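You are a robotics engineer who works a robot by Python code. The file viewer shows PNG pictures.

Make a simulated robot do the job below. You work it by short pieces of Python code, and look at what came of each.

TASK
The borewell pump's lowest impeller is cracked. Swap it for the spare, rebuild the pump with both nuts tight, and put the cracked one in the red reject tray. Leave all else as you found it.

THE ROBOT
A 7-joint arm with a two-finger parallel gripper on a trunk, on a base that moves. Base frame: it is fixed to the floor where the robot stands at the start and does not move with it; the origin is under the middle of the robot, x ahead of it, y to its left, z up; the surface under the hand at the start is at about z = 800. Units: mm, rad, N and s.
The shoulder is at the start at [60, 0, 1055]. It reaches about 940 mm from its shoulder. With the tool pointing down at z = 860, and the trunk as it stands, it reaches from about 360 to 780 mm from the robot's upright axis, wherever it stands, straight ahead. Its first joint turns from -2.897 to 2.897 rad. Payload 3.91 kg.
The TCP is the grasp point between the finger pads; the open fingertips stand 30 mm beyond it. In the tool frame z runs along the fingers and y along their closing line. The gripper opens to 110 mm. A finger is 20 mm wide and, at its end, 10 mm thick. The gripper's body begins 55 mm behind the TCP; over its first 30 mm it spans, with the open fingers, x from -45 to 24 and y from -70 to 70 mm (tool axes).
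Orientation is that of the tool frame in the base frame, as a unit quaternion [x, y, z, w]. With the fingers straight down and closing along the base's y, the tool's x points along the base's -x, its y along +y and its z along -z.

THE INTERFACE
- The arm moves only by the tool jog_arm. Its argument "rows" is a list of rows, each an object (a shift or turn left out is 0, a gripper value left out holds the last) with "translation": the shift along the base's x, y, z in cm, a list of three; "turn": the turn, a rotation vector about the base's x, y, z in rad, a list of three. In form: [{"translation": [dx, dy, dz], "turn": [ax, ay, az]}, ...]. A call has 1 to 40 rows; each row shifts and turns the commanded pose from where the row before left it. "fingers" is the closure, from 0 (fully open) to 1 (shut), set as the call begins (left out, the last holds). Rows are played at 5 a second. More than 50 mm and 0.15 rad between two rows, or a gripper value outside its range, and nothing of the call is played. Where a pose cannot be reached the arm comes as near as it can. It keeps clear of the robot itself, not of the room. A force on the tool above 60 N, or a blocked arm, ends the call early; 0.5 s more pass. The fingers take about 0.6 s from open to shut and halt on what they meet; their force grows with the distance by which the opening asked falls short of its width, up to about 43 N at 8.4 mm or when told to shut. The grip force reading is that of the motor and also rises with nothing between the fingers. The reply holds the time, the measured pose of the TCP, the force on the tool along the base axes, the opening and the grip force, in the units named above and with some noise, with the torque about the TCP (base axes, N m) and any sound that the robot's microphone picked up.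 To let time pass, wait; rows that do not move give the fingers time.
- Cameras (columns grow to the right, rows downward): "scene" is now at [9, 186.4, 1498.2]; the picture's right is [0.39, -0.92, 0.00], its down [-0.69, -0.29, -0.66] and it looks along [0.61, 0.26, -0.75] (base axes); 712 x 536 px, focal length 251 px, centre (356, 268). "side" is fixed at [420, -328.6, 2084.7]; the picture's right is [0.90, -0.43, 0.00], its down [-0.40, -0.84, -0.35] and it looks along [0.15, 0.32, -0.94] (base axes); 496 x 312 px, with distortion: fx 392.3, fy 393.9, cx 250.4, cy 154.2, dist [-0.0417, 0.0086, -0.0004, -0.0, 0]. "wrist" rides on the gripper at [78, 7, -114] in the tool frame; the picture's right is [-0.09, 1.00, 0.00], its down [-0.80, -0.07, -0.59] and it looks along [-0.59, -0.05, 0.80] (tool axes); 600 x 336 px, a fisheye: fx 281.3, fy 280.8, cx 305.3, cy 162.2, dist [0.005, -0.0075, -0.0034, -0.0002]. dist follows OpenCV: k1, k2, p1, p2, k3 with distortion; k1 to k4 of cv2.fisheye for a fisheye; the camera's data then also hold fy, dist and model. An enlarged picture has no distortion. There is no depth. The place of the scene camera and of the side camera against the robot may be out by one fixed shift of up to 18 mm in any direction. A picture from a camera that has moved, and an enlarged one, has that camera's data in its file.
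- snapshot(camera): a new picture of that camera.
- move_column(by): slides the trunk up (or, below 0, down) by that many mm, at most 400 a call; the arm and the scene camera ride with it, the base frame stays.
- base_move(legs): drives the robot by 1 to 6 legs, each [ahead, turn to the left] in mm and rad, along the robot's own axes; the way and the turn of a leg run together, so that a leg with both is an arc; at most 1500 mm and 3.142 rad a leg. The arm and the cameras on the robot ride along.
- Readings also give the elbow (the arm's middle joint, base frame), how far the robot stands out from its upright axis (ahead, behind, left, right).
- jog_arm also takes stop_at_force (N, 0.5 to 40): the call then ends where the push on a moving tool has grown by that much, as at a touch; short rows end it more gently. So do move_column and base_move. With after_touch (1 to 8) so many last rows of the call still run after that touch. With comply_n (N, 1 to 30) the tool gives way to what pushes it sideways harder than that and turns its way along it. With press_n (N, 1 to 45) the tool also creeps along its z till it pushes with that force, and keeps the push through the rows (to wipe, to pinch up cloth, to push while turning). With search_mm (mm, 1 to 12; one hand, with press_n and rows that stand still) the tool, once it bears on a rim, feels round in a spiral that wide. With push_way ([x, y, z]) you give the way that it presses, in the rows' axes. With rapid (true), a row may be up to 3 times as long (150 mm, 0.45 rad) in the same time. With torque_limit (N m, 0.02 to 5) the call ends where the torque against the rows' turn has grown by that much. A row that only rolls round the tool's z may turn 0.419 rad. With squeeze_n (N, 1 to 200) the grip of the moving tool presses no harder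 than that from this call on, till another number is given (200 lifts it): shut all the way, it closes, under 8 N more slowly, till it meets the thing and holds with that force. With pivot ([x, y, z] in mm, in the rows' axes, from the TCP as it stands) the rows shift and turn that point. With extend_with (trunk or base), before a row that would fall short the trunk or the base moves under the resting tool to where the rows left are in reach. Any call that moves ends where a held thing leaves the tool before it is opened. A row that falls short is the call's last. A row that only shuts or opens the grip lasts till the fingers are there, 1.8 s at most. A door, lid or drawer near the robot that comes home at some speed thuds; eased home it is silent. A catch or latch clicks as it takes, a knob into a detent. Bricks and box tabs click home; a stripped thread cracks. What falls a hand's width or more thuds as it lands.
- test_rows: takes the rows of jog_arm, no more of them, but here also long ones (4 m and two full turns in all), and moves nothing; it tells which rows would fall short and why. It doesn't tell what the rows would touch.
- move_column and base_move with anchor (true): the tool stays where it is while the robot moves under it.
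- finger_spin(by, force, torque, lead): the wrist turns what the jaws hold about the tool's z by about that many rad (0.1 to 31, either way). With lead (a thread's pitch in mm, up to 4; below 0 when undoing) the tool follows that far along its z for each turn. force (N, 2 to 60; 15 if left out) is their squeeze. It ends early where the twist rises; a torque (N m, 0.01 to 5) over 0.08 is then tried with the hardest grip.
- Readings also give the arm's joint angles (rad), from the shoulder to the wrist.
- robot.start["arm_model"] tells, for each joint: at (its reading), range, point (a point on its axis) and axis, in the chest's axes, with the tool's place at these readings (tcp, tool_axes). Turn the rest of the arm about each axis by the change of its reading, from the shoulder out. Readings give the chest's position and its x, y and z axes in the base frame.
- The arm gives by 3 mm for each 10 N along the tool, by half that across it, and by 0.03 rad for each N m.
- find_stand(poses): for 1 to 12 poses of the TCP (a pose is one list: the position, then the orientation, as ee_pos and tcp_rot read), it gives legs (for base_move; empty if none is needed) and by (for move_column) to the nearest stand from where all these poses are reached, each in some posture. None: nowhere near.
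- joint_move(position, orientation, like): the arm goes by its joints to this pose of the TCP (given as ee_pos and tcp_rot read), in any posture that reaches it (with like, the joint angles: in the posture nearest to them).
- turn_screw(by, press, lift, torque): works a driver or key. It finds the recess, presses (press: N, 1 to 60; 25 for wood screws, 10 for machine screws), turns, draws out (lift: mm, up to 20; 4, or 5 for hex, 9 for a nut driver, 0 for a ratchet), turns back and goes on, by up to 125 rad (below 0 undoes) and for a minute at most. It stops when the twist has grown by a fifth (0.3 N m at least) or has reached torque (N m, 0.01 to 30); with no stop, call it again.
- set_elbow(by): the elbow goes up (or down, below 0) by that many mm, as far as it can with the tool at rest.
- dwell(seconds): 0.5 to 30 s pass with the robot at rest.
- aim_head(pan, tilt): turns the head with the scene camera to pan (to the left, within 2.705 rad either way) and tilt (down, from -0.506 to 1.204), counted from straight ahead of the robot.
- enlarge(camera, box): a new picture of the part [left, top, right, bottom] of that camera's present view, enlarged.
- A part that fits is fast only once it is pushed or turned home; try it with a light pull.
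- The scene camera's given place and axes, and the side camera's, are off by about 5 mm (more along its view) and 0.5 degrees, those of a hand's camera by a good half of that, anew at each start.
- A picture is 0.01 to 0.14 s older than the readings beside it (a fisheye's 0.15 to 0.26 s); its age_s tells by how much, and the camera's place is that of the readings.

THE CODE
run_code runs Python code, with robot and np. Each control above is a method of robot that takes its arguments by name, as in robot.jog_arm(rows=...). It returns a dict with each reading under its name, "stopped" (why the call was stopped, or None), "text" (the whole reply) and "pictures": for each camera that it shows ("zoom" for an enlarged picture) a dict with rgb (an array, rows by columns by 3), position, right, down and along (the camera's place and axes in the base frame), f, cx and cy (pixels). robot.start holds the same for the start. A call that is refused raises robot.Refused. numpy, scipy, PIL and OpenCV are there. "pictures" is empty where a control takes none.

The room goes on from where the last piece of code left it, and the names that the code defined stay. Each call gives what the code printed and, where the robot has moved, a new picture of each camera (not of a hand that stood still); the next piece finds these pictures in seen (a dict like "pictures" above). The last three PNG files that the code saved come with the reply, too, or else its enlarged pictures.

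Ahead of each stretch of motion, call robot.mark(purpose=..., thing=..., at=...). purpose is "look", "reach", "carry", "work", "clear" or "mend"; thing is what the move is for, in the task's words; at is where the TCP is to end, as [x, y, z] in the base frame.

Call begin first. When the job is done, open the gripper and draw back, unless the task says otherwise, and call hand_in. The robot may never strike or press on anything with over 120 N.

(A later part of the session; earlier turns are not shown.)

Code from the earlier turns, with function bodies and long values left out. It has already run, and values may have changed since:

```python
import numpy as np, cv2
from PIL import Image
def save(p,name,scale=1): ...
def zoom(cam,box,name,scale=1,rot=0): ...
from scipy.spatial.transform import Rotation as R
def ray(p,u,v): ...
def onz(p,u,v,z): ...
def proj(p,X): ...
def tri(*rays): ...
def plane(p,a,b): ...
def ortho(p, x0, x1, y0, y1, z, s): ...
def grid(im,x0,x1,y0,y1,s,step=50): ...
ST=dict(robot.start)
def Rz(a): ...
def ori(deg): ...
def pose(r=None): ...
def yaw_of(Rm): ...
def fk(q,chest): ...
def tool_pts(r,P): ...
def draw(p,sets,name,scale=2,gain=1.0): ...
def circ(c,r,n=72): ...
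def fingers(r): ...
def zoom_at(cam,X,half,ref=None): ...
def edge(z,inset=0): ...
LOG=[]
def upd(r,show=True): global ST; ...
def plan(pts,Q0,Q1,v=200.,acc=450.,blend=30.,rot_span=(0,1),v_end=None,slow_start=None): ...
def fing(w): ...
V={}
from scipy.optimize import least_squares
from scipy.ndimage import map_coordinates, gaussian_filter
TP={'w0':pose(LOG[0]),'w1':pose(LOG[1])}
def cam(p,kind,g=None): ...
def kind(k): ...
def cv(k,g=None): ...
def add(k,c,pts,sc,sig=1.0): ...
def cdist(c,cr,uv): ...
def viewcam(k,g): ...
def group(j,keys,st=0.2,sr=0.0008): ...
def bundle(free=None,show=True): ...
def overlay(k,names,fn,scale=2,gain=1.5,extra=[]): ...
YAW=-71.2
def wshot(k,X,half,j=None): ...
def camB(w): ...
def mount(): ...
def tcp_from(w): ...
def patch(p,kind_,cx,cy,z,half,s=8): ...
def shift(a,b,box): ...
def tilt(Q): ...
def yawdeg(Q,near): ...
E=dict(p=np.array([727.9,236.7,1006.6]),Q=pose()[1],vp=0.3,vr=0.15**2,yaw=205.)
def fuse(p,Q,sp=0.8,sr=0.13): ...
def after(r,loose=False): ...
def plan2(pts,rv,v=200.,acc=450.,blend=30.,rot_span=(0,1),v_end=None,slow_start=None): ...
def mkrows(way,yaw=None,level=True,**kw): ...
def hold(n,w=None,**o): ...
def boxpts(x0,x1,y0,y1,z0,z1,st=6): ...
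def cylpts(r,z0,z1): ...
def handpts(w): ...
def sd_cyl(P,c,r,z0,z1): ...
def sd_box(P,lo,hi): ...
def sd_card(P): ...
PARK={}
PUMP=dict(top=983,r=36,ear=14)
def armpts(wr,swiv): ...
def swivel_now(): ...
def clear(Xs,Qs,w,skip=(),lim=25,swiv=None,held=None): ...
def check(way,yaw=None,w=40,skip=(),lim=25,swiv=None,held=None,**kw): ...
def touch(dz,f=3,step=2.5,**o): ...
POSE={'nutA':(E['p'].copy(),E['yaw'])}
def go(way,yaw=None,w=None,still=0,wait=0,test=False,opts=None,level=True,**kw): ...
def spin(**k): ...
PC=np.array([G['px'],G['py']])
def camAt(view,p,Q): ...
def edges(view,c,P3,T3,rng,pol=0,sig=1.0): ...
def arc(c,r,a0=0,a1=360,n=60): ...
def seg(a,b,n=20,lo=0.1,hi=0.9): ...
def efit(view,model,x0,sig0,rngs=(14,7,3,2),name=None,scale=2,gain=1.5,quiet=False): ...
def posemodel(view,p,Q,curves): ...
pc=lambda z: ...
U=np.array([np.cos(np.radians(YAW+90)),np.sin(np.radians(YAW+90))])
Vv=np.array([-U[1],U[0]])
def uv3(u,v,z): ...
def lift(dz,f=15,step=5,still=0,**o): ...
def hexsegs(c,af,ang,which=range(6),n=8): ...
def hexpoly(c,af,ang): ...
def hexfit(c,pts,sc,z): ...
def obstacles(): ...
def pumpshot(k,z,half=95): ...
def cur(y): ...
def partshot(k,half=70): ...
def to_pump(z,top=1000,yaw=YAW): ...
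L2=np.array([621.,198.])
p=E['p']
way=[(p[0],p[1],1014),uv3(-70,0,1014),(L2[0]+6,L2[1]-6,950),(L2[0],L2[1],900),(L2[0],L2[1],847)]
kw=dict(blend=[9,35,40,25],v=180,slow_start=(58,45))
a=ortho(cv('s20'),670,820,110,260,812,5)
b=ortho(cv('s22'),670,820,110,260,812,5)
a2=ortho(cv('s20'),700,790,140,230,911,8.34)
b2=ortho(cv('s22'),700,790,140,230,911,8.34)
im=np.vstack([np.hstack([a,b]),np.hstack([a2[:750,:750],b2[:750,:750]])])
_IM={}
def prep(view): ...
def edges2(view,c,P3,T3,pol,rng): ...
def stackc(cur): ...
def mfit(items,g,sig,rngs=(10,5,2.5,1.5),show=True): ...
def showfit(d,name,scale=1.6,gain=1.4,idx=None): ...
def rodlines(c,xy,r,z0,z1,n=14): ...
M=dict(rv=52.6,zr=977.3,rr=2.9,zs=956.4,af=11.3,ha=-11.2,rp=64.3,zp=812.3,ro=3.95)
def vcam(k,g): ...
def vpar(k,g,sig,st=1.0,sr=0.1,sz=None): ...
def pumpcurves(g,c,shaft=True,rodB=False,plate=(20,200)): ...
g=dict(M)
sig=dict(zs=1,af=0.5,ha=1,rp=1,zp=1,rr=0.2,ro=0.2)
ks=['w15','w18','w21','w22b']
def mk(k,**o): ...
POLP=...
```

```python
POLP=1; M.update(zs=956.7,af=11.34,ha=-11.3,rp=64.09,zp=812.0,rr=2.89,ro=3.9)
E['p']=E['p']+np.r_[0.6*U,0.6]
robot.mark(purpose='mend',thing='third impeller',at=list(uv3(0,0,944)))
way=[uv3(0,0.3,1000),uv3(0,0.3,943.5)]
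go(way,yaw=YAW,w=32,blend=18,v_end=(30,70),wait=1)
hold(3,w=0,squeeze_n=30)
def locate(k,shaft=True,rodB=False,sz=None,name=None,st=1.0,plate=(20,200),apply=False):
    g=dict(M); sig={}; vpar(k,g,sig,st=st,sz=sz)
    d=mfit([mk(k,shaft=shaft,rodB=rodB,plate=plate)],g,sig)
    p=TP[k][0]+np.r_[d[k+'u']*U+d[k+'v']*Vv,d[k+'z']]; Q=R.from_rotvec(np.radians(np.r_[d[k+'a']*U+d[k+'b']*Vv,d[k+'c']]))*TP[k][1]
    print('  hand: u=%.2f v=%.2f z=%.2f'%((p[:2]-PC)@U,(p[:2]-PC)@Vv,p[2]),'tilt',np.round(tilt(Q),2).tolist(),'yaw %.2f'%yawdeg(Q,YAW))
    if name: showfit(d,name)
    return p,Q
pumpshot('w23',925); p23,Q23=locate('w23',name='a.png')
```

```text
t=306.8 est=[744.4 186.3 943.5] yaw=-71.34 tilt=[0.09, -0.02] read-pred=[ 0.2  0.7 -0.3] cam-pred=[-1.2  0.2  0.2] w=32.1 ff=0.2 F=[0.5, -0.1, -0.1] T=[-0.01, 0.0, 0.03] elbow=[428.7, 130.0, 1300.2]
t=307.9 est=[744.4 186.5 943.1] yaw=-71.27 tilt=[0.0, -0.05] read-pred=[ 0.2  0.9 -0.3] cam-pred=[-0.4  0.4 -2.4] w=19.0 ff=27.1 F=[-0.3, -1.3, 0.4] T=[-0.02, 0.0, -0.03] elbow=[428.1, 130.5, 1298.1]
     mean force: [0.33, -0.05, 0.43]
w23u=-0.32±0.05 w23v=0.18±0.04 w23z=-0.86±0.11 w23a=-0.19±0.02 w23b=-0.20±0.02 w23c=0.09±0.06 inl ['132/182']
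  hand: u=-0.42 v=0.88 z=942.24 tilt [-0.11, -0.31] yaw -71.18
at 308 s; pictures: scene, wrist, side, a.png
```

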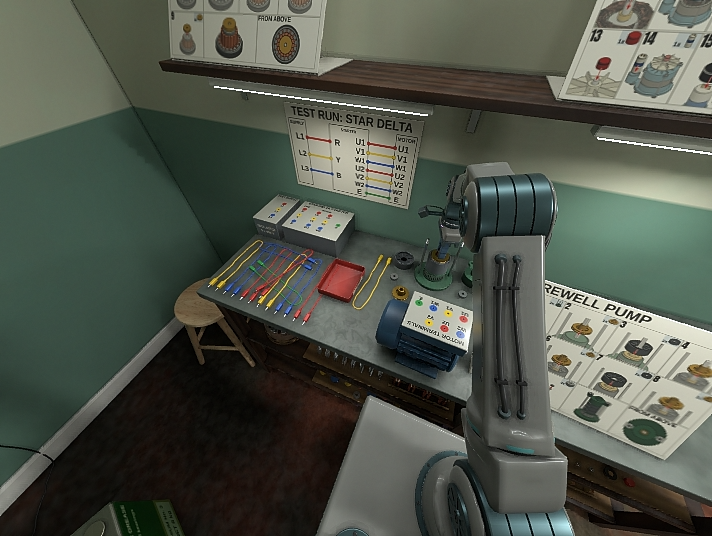

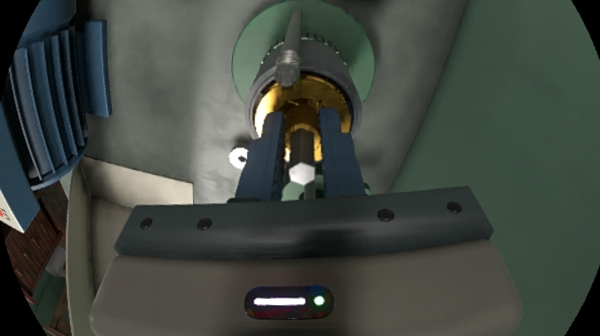

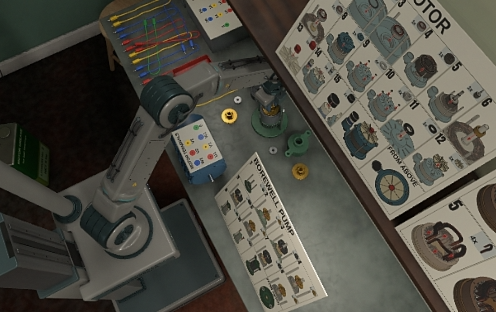

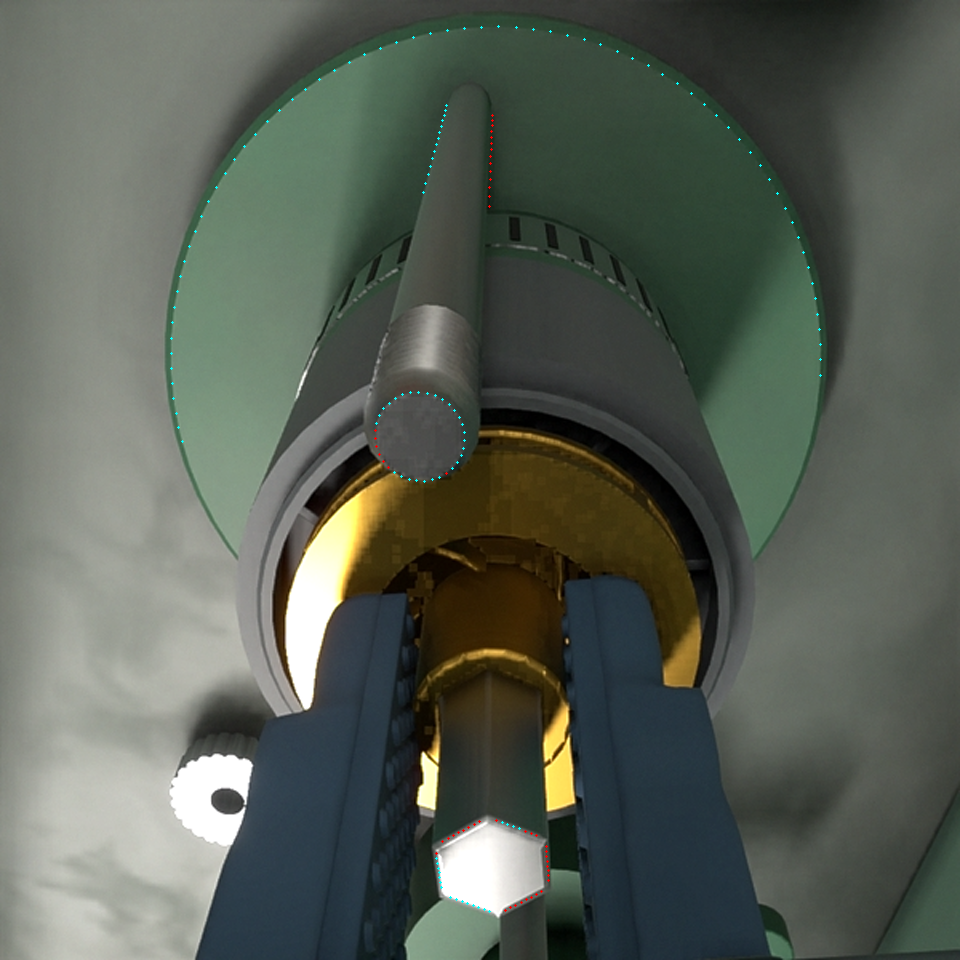

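```python
POSE['I3_on']=(p23,Q23,E['yaw'])
def lift2(steps,f=12,**o):
    rows=[{'translation':[0,0,s/10]} for s in steps]
    r=robot.jog_arm(rows=rows,stop_at_force=f,**o); E['p']=E['p']+[0,0,sum(steps)]; E['vp']+=0.02
    return after(r)
robot.mark(purpose='carry',thing='third impeller',at=[L2[0],L2[1],840])
r=lift2([1,2,3,3,4]+[5]*10+[3,1])
pumpshot('w24',950); overlay('w24',[],'a.png',1.6,1.3)
V['c24']=zoom_at('scene',[745,186,930],59); overlay('c24',[],'b.png',1.6,1.6)
```

```text
t=311.6 est=[ 744.5  186.5 1010.2] yaw=-71.22 tilt=[-0.04, -0.08] read-pred=[ 1.2 -0.5  1.1] cam-pred=[ 0.2  0.6 -0.1] w=19.0 ff=26.5 F=[-0.5, 0.2, -1.2] T=[-0.01, 0.02, -0.01] elbow=[416.0, 120.4, 1318.4]
at 312 s; pictures: scene, wrist, side, a.png, b.png
```

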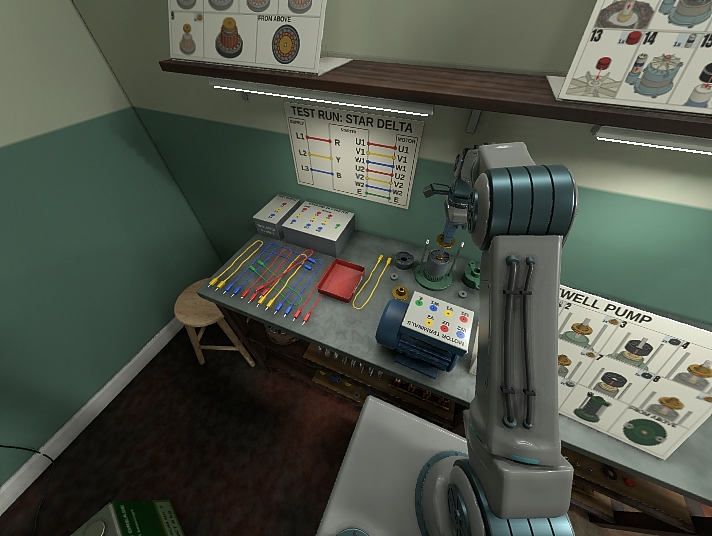

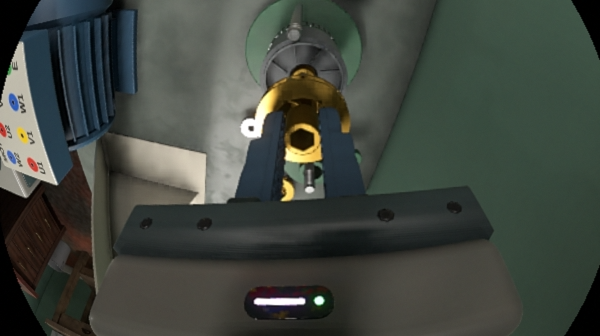

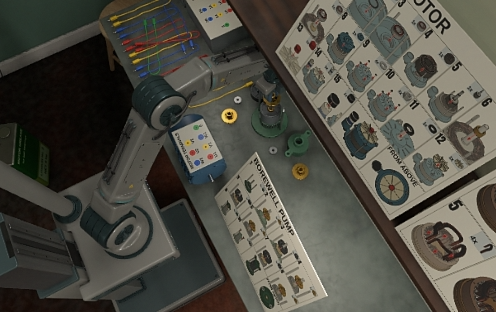

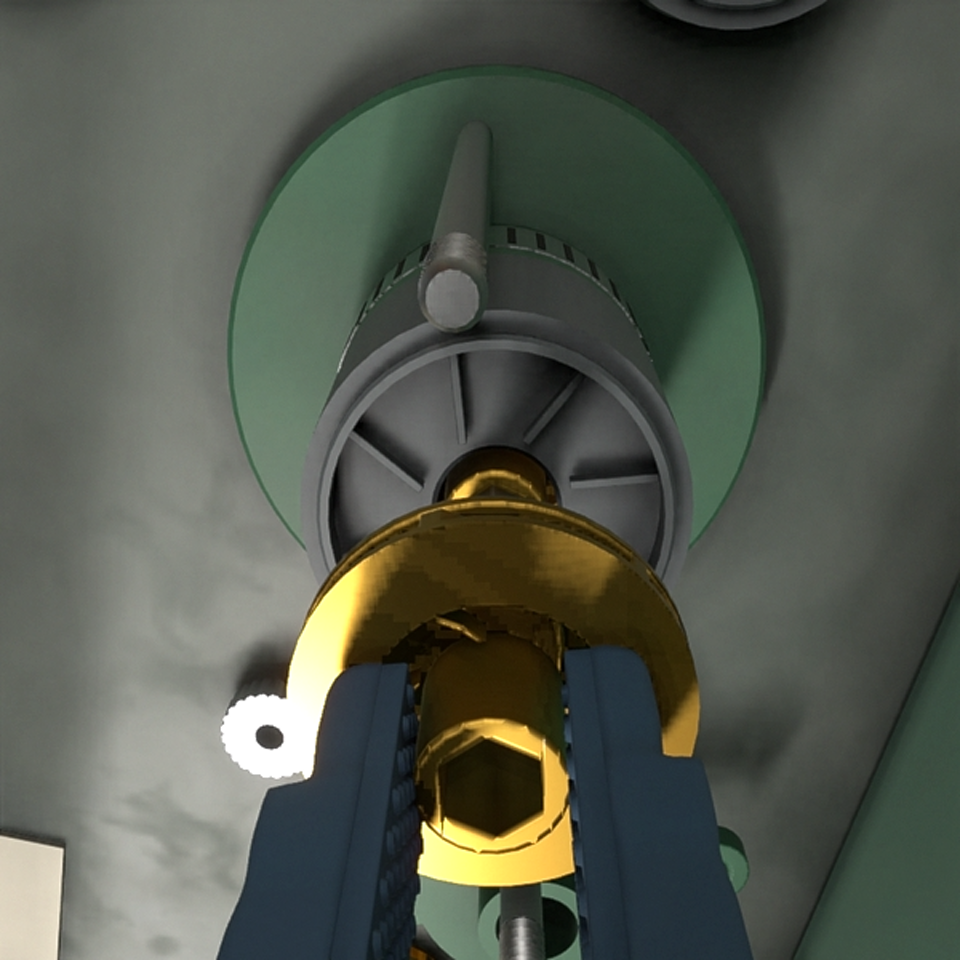

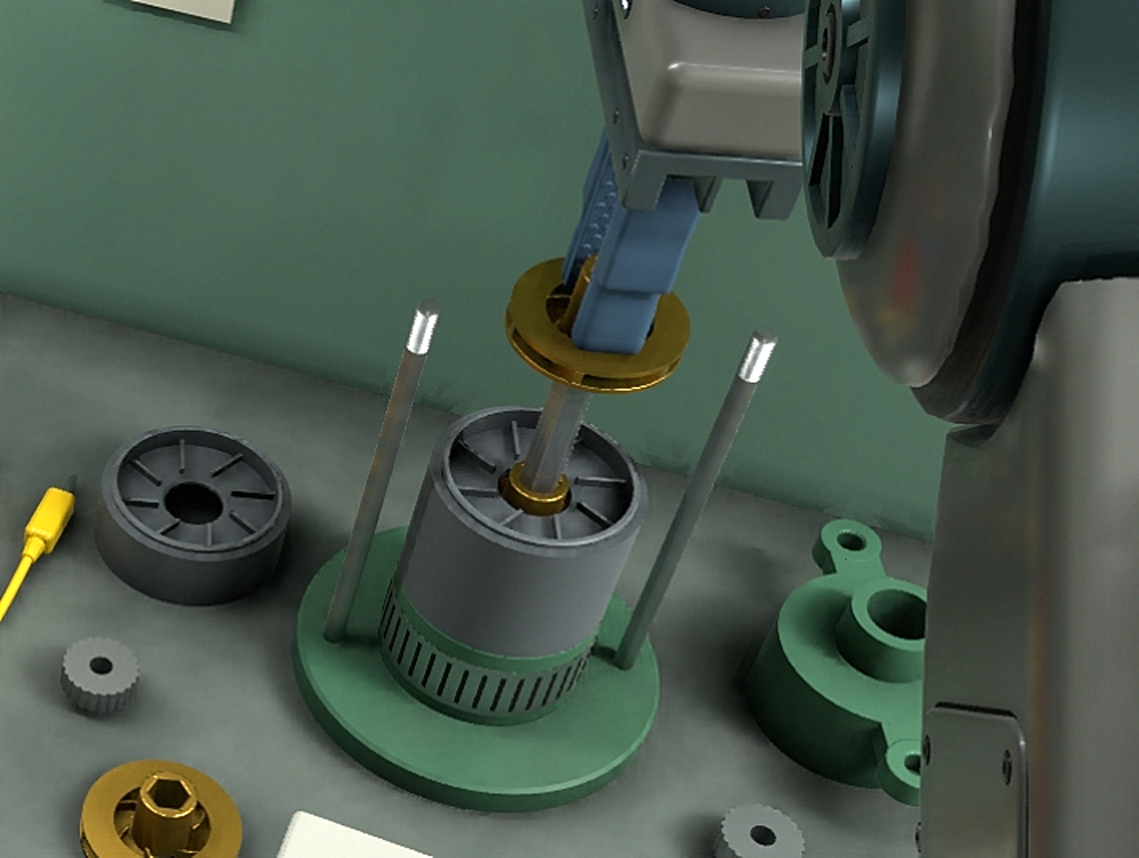

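```python
p24,Q24=locate('w24',shaft=False,rodB=True,sz=2)
p=E['p']
way=[uv3(-70,0,p[2]+2),(L2[0]+6,L2[1]-6,950),(L2[0],L2[1],900),(L2[0],L2[1],846)]
kw=dict(blend=[35,40,25],v=180)
r=go(way,yaw=YAW,**kw)
if not r['stopped']:
    r=touch(11,2)
partshot('w25'); overlay('w25',[],'a.png',1.3,1.5)
```

```text
w24u=-0.42±0.09 w24v=0.45±0.08 w24z=-2.23±0.36 w24a=-0.23±0.03 w24b=-0.17±0.03 w24c=0.09±0.07 inl ['131/158']
  hand: u=-0.34 v=1.11 z=1008.00 tilt [-0.19, -0.32] yaw -71.13
t=314.0 est=[621.1 197.6 845.8] yaw=-71.17 tilt=[-0.02, -0.07] read-pred=[ 0.2 -2.1 -0.7] cam-pred=[ 0.4 -0.9 -0.6] w=19.0 ff=27.5 F=[0.3, 0.3, -0.7] T=[-0.03, 0.0, -0.01] elbow=[400.5, 145.8, 1317.2]
t=315.4 est=[620.3 197.2 838.7] yaw=-71.08 tilt=[-0.17, -0.14] read-pred=[ 0.5 -1.5  3.6] cam-pred=[-2.1  0.7  4.2] w=19.0 ff=27.5 F=[-0.4, 1.0, 0.4] T=[-0.02, 0.05, -0.03] elbow=[402.2, 150.9, 1315.5]
     stopped in row 5: the force on the tool changed by as much as was asked; the commanded pose now lies on the row's line, as far along as the tool got
at 315 s; pictures: scene, wrist, side, a.png
```

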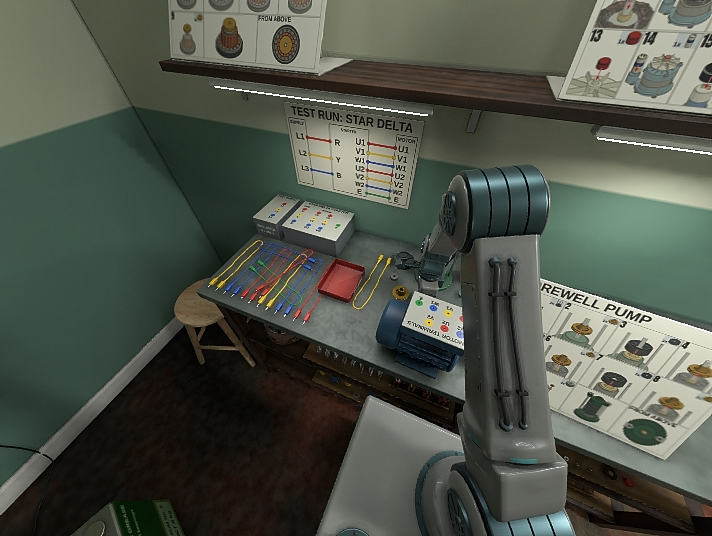

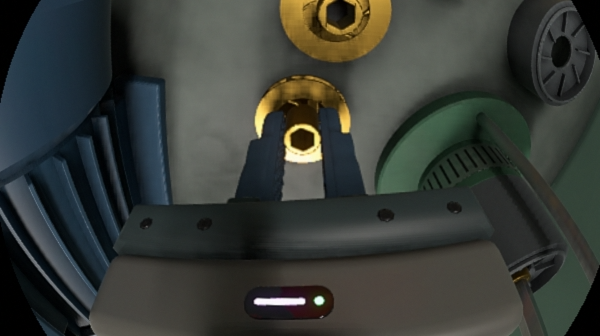

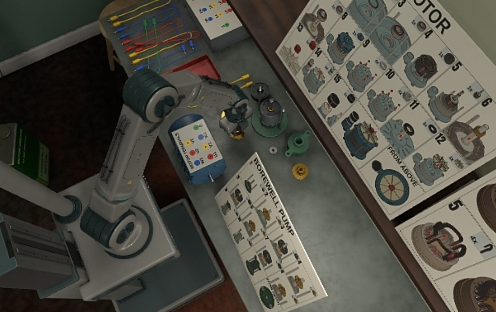

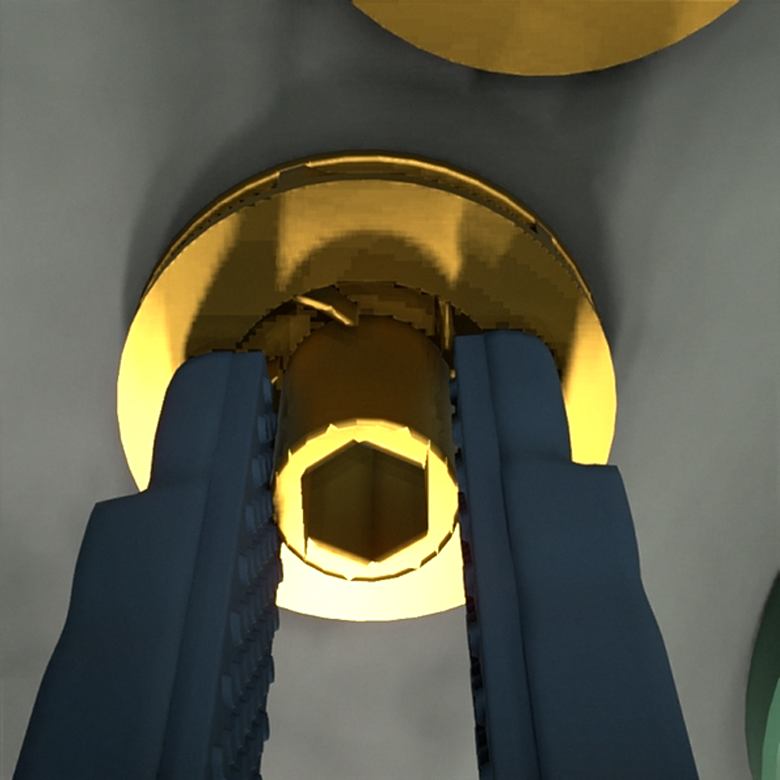

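```python
POSE['I3']=(E['p'].copy(),E['Q'],E['yaw']); PARK['I3']=(tuple(E['p'][:2]),28,6); PARK['I3h']=(tuple(E['p'][:2]),10,24)
way=to_pump(921); way[-1]=uv3(0,0.3,921); way[-2]=uv3(0,0.3,1000)
kw=dict(blend=[30,45,16],slow_start=(15,80),v_end=(35,70))
check(way,YAW,80,lim=15,**kw)
robot.mark(purpose='reach',thing='middle diffuser',at=list(way[-1]))
r=go(way,yaw=YAW,w=80,wait=3,**kw)
if not r['stopped']: hold(3,w=0,squeeze_n=25)
pumpshot('w26',915); p26,Q26=locate('w26',name='a.png')
V['s26']=zoom_at('side',[752,165,970],42); overlay('s26',[],'b.png',2.4,1.6)
V['c26']=zoom_at('scene',[745,186,930],59); overlay('c26',[],'c.png',1.6,1.6)
```

```text
swivel 9 finger-stack 4 at [745, 186, 929]; body-rodB 5 at [745, 186, 921]; finger-plate 9 at [621, 198, 839]; finger-I3 12 at [621, 198, 839]; finger-shaft 14 at [689, 176, 1000]
t=319.6 est=[744.1 185.9 921. ] yaw=-71.18 tilt=[-0.04, 0.0] read-pred=[ 0.3 -0.2  0.8] cam-pred=[-2.2 -0.9 -0.6] w=80.4 ff=0.0 F=[0.7, -0.6, 0.1] T=[-0.01, 0.03, 0.0] elbow=[440.3, 130.6, 1290.2]
t=320.8 est=[744.  185.9 921. ] yaw=-71.16 tilt=[-0.06, 0.02] read-pred=[0.9 0.3 0.8] cam-pred=[-1.5 -0.3 -0.7] w=71.9 ff=25.3 F=[-0.4, -1.3, 0.5] T=[-0.03, 0.05, 0.0] elbow=[438.0, 129.2, 1287.2]
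     mean force: [-0.23, 0.12, 0.2]
w26u=0.17±0.05 w26v=-0.10±0.04 w26z=-0.62±0.12 w26a=-0.02±0.02 w26b=-0.08±0.02 w26c=0.04±0.06 inl ['100/182']
  hand: u=-0.44 v=0.13 z=920.43 tilt [-0.05, -0.06] yaw -71.13
at 321 s; pictures: scene, wrist, side, a.png, b.png, c.png
```

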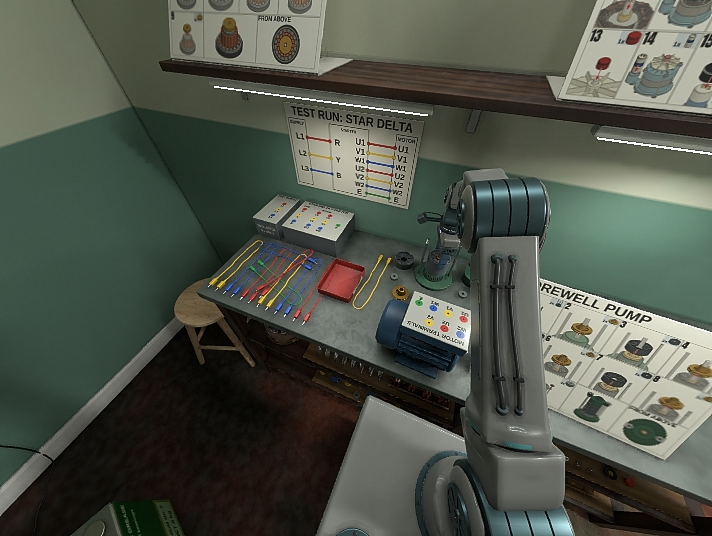

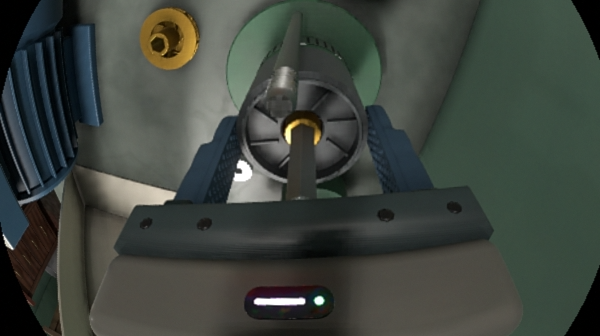

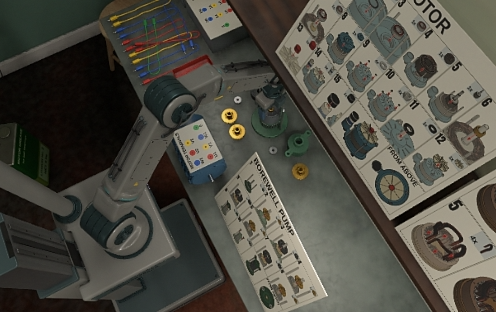

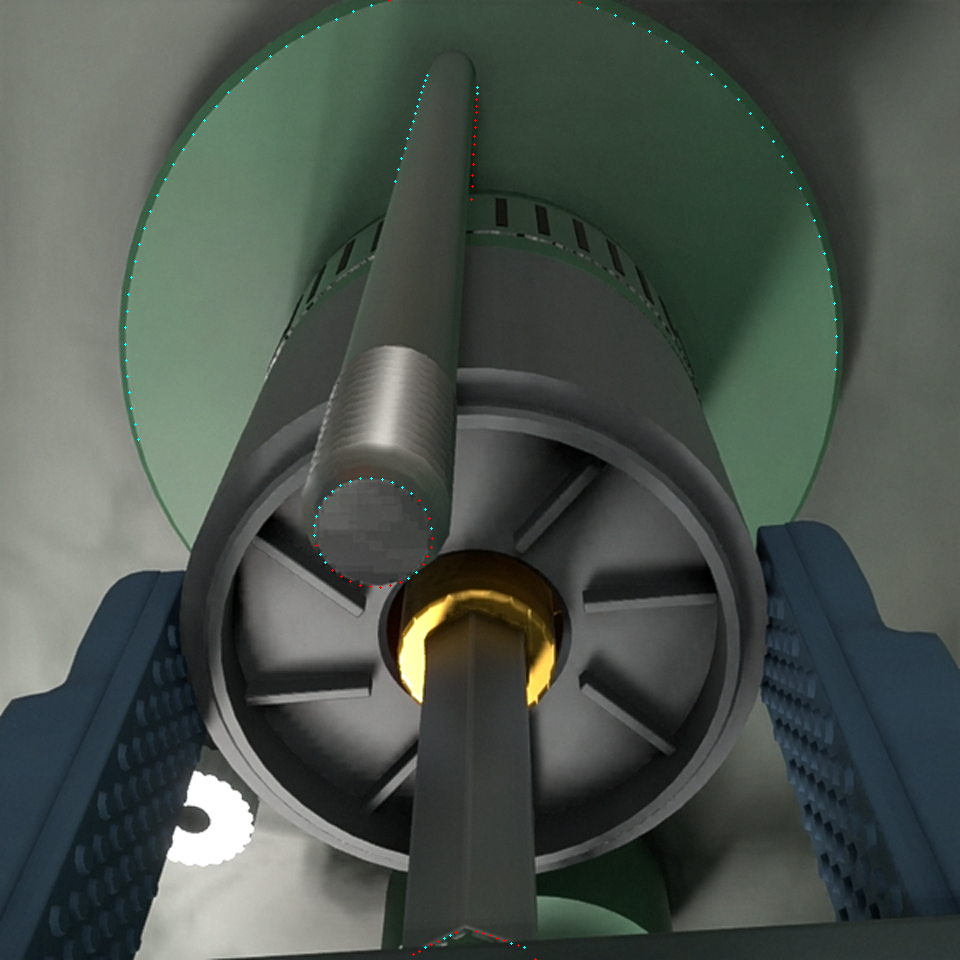

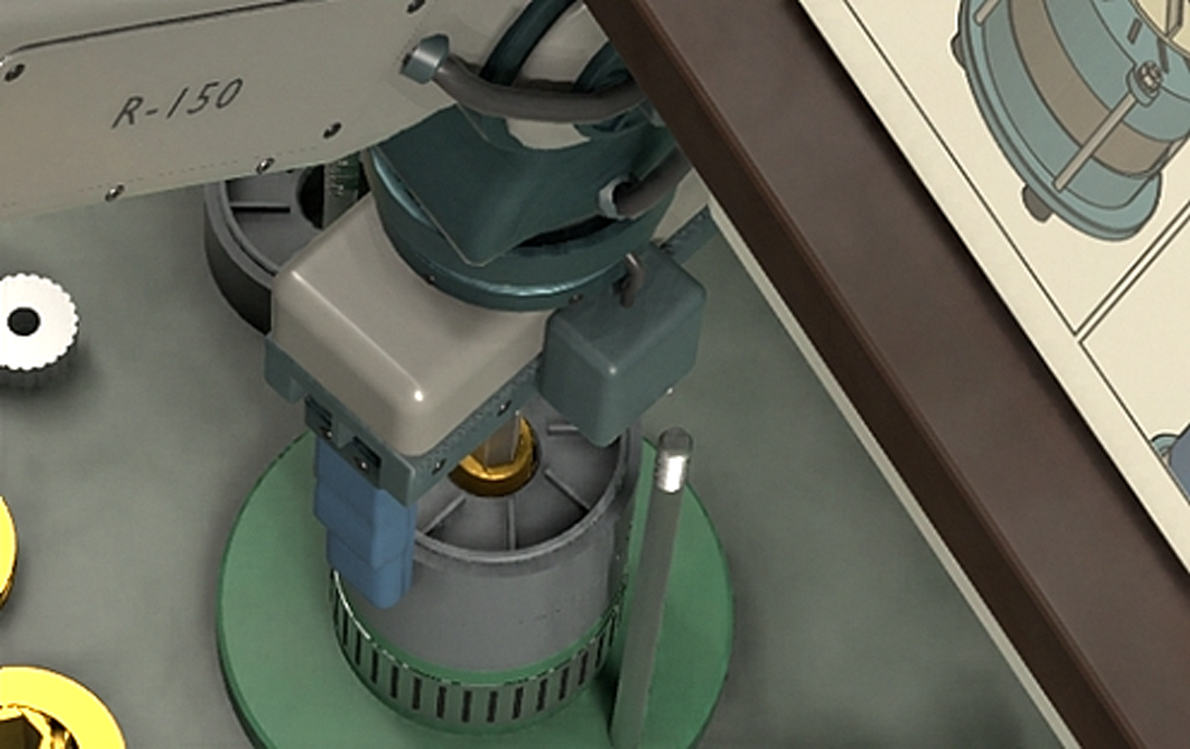

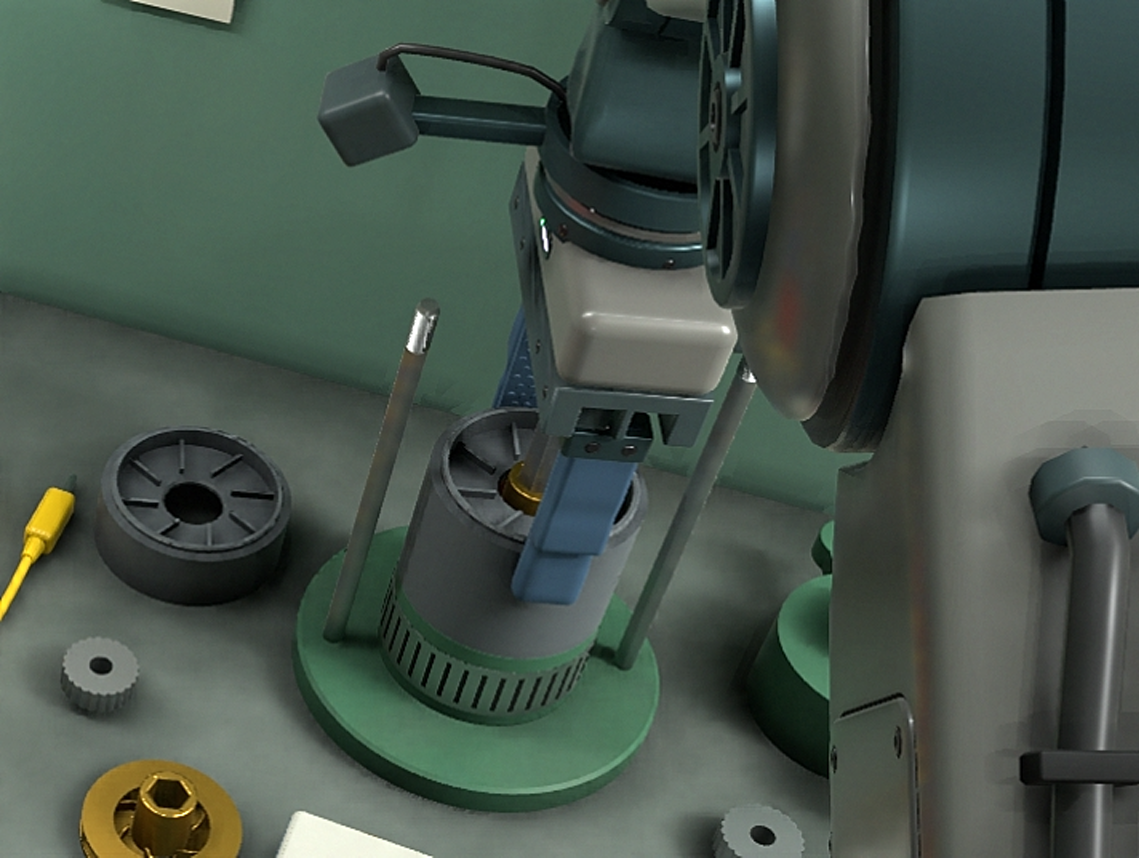

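```python
POSE['D2_on']=(p26,Q26,E['yaw'])
F2=np.array([432.,447.]); F1=np.array([432.,362.])
robot.mark(purpose='carry',thing='middle diffuser',at=[F2[0],F2[1],844])
r=lift2([1,2,3,4]+[5]*16+[2])
PUMP.update(top=886)
pumpshot('w27',950); overlay('w27',[],'a.png',1.3,1.3)
p=E['p']
way=[uv3(-60,0,p[2]+6),(560,300,1045),(F2[0]+10,F2[1]-12,1000),(F2[0],F2[1],920),(F2[0],F2[1],851)]
kw=dict(blend=[35,60,50,25],v=200)
check(way,YAW,72,lim=25,held=(36,14,29),**kw)
rows=go(way,YAW,test=True,**kw)
```

```text
t=325.4 est=[ 743.7  186.1 1013.2] yaw=-71.15 tilt=[-0.07, 0.02] read-pred=[-0.8  1.1  1.3] cam-pred=[-1.4  0.8  0.2] w=71.9 ff=24.6 F=[0.0, -0.1, -0.4] T=[-0.01, 0.01, -0.01] elbow=[412.6, 120.9, 1320.2]
swivel 11 held-rodA 12 at [744, 186, 1013]; held-rodB 13 at [744, 186, 1013]; held-shaft 17 at [710, 175, 1017]; held-motor 17 at [545, 317, 1037]; finger-tray 21 at [432, 447, 851]
17 every row is in reach
at 325 s; pictures: scene, wrist, side, a.png
```

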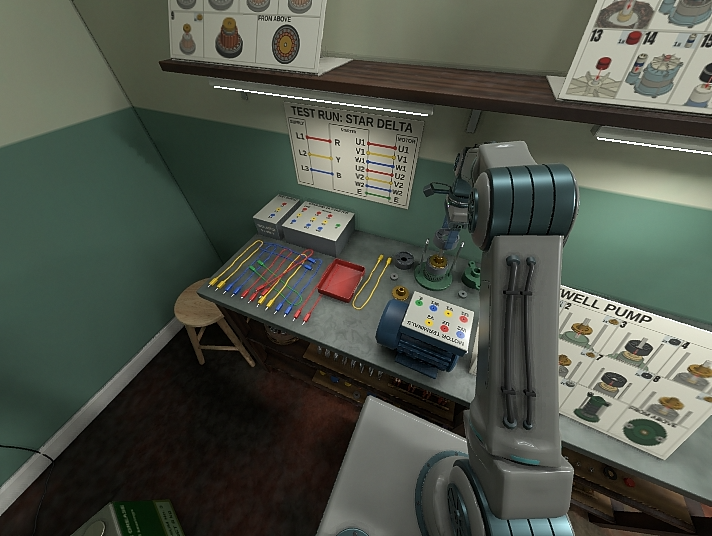

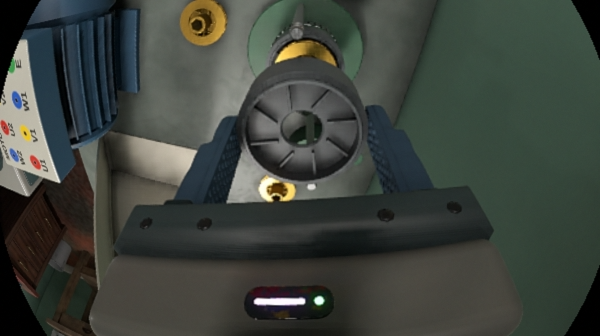

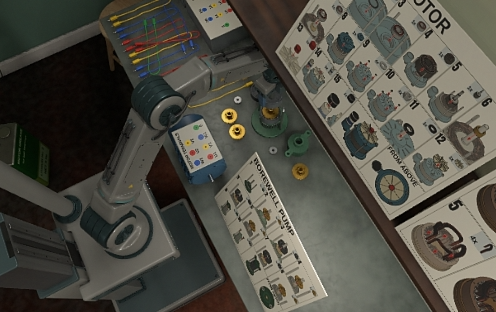

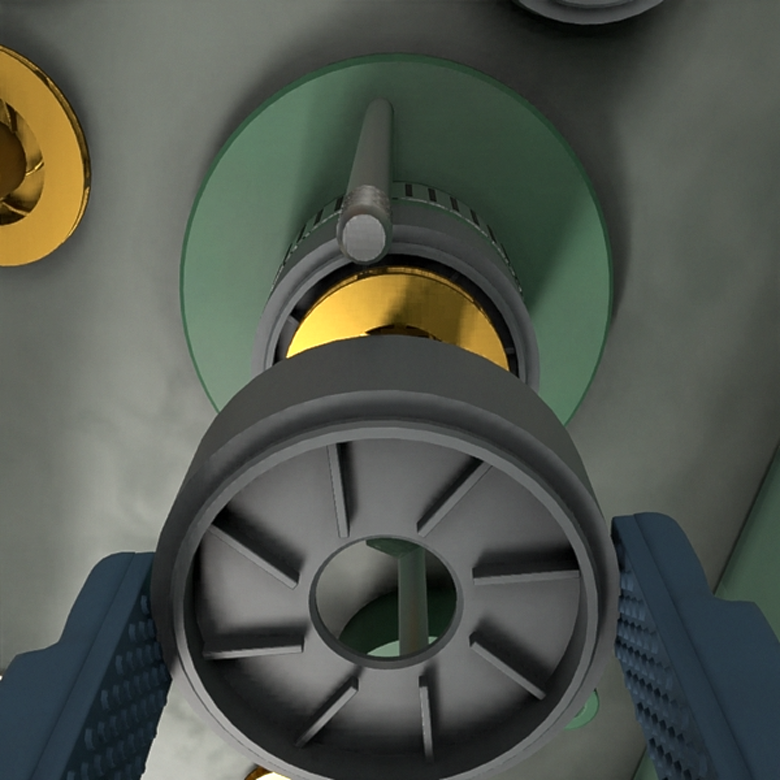

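```python
F2=np.array([432.,443.])
way=[uv3(-60,0,p[2]+6),(565,305,1047),(F2[0]+10,F2[1]-12,1000),(F2[0],F2[1],920),(F2[0],F2[1],850)]
r=go(way,yaw=YAW,**kw)
if not r['stopped']: r=touch(14,2)
partshot('w28',90); overlay('w28',[],'a.png',1.3,1.5)
V['s28']=zoom_at('side',[745,186,900],42); overlay('s28',[],'b.png',2.,1.6)
print(ST['joint angles'])
```

```text
t=329.2 est=[431.7 443.3 850.1] yaw=-71.18 tilt=[0.04, 0.03] read-pred=[-0.6  1.   0.2] cam-pred=[-1.2  1.3  0.8] w=71.9 ff=25.0 F=[-0.8, 0.2, -1.2] T=[-0.02, -0.02, 0.03] elbow=[284.9, 254.1, 1317.0]
t=330.7 est=[433.1 444.1 843.1] yaw=-71.13 tilt=[0.19, 0.16] read-pred=[1.1 0.4 7.5] cam-pred=[1.6 1.2 6.4] w=71.9 ff=24.8 F=[0.2, 0.0, 1.3] T=[-0.09, 0.0, -0.01] elbow=[289.3, 260.3, 1309.7]
     stopped in row 5: the force on the tool changed by as much as was asked; the commanded pose now lies on the row's line, as far along as the tool got
[-1.072, 0.737, -0.138, 1.794, 0.168, 0.62, 2.122]
at 331 s; pictures: scene, wrist, side, a.png, b.png
```

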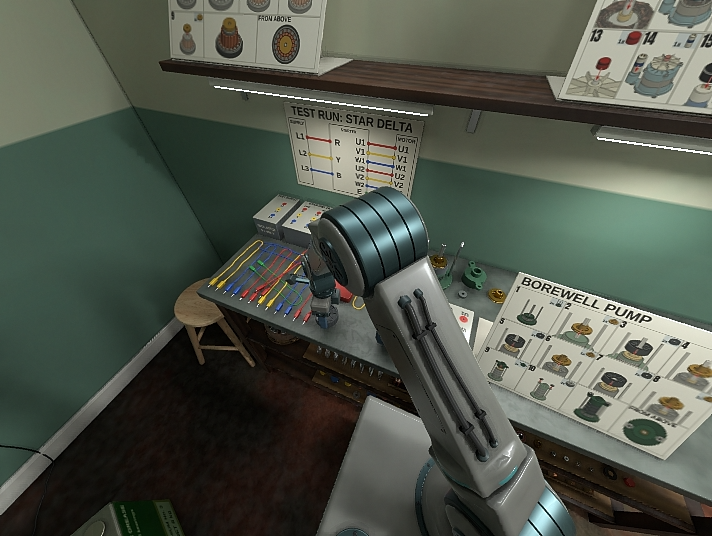

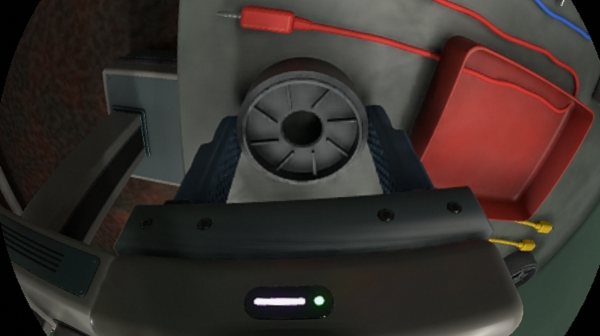

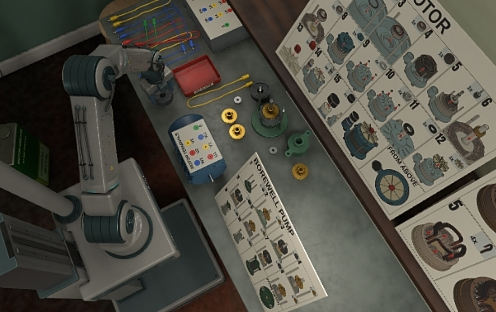

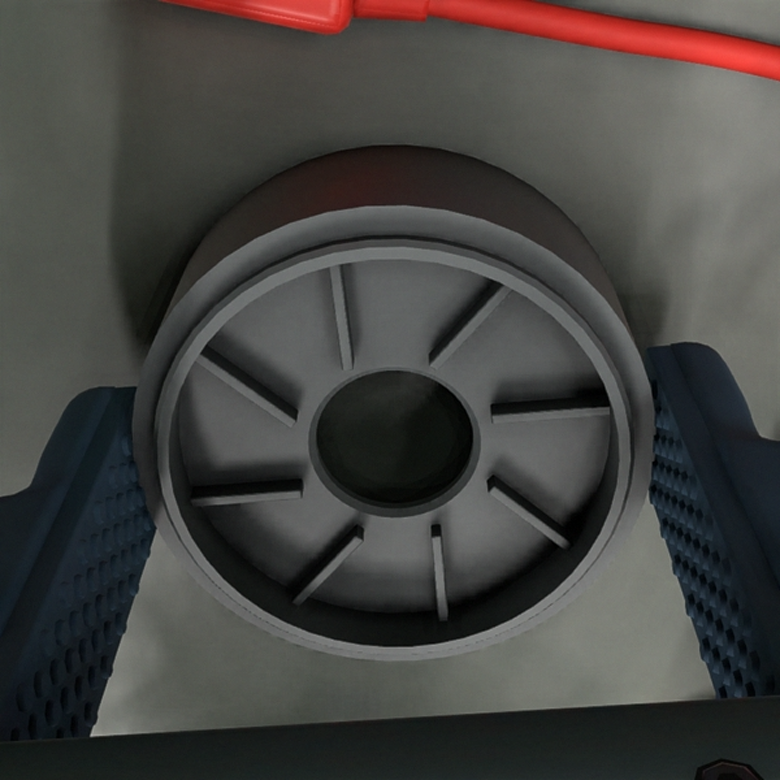

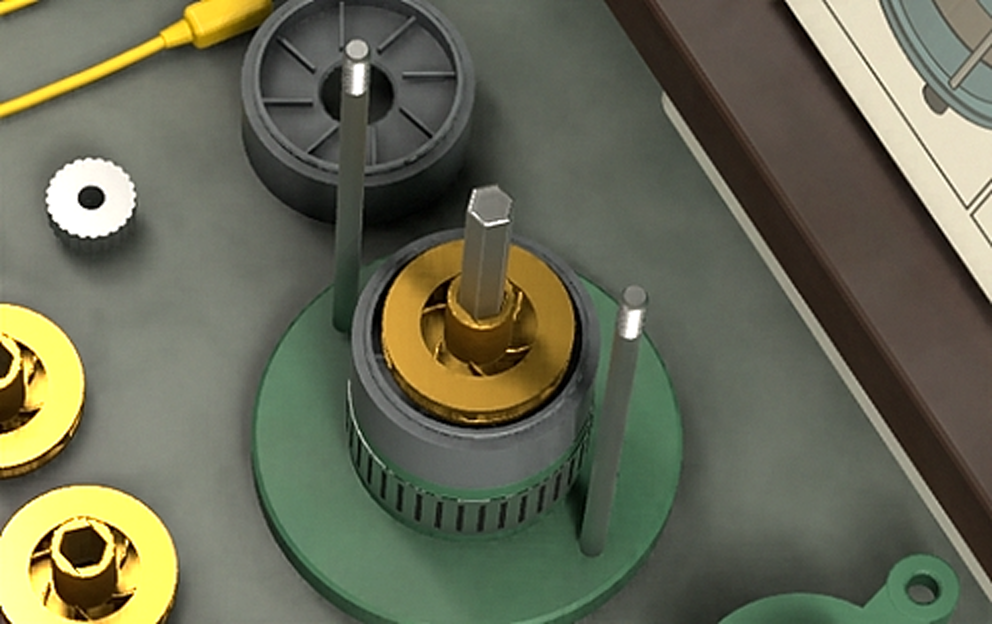

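```python
POSE['D2']=(E['p'].copy(),E['Q'],E['yaw']); PARK['D2']=(tuple(E['p'][:2]),36,28)
p=E['p'].copy()
robot.mark(purpose='clear',thing='middle diffuser',at=[p[0],p[1],880])
r=go([(p[0],p[1],880)],w=80,wait=3,v=120)
way=[(p[0]+5,p[1]-6,990),(565,305,1030),uv3(-65,5,1003),uv3(0,0.8,1002),uv3(0,0.8,919)]
kw=dict(blend=[50,60,35,16],v_end=(50,70))
check(way,YAW,32,lim=20,**kw)
robot.mark(purpose='reach',thing='second impeller',at=list(way[-1]))
r=go(way,yaw=YAW,w=32,**kw)
if not r['stopped']: hold(3,w=0,squeeze_n=30)
pumpshot('w29',915); p29,Q29=locate('w29',shaft=False,name='a.png')
```

```text
t=332.5 est=[432.7 442.7 880. ] yaw=-71.15 tilt=[0.06, 0.05] read-pred=[ 0.9 -1.4 -0.2] cam-pred=[ 2.  -1.8  0.3] w=79.9 ff=0.2 F=[0.0, -0.5, 0.1] T=[0.0, 0.02, 0.0] elbow=[279.0, 242.8, 1331.7]
swivel 6 finger-stack 3 at [744, 187, 919]; body-rodB 5 at [744, 187, 919]; finger-shaft 9 at [744, 187, 968]; body-shaft 18 at [744, 187, 919]; finger-D2 20 at [433, 443, 880]
t=337.3 est=[744.3 187.3 919.2] yaw=-71.20 tilt=[0.07, -0.05] read-pred=[-0.6  1.5 -0.1] cam-pred=[-0.2  2.3  1.3] w=31.9 ff=0.1 F=[-0.4, -0.1, 0.4] T=[-0.02, -0.02, -0.03] elbow=[436.8, 127.6, 1288.3]
t=338.4 est=[744.2 187.7 919.3] yaw=-71.20 tilt=[0.1, -0.07] read-pred=[-0.4  1.  -0.3] cam-pred=[0.2 1.8 1.1] w=19.0 ff=27.1 F=[-1.2, -1.2, 0.0] T=[-0.03, 0.06, 0.0] elbow=[436.8, 127.6, 1288.3]
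     mean force: [-0.14, -0.08, 0.09]
w29u=-0.55±0.05 w29v=0.43±0.06 w29z=-0.31±0.21 w29a=0.15±0.04 w29b=-0.18±0.02 w29c=0.06±0.07 inl ['98/134']
  hand: u=-0.37 v=2.32 z=919.02 tilt [0.3, -0.19] yaw -71.14
at 338 s; pictures: scene, wrist, side, a.png
```

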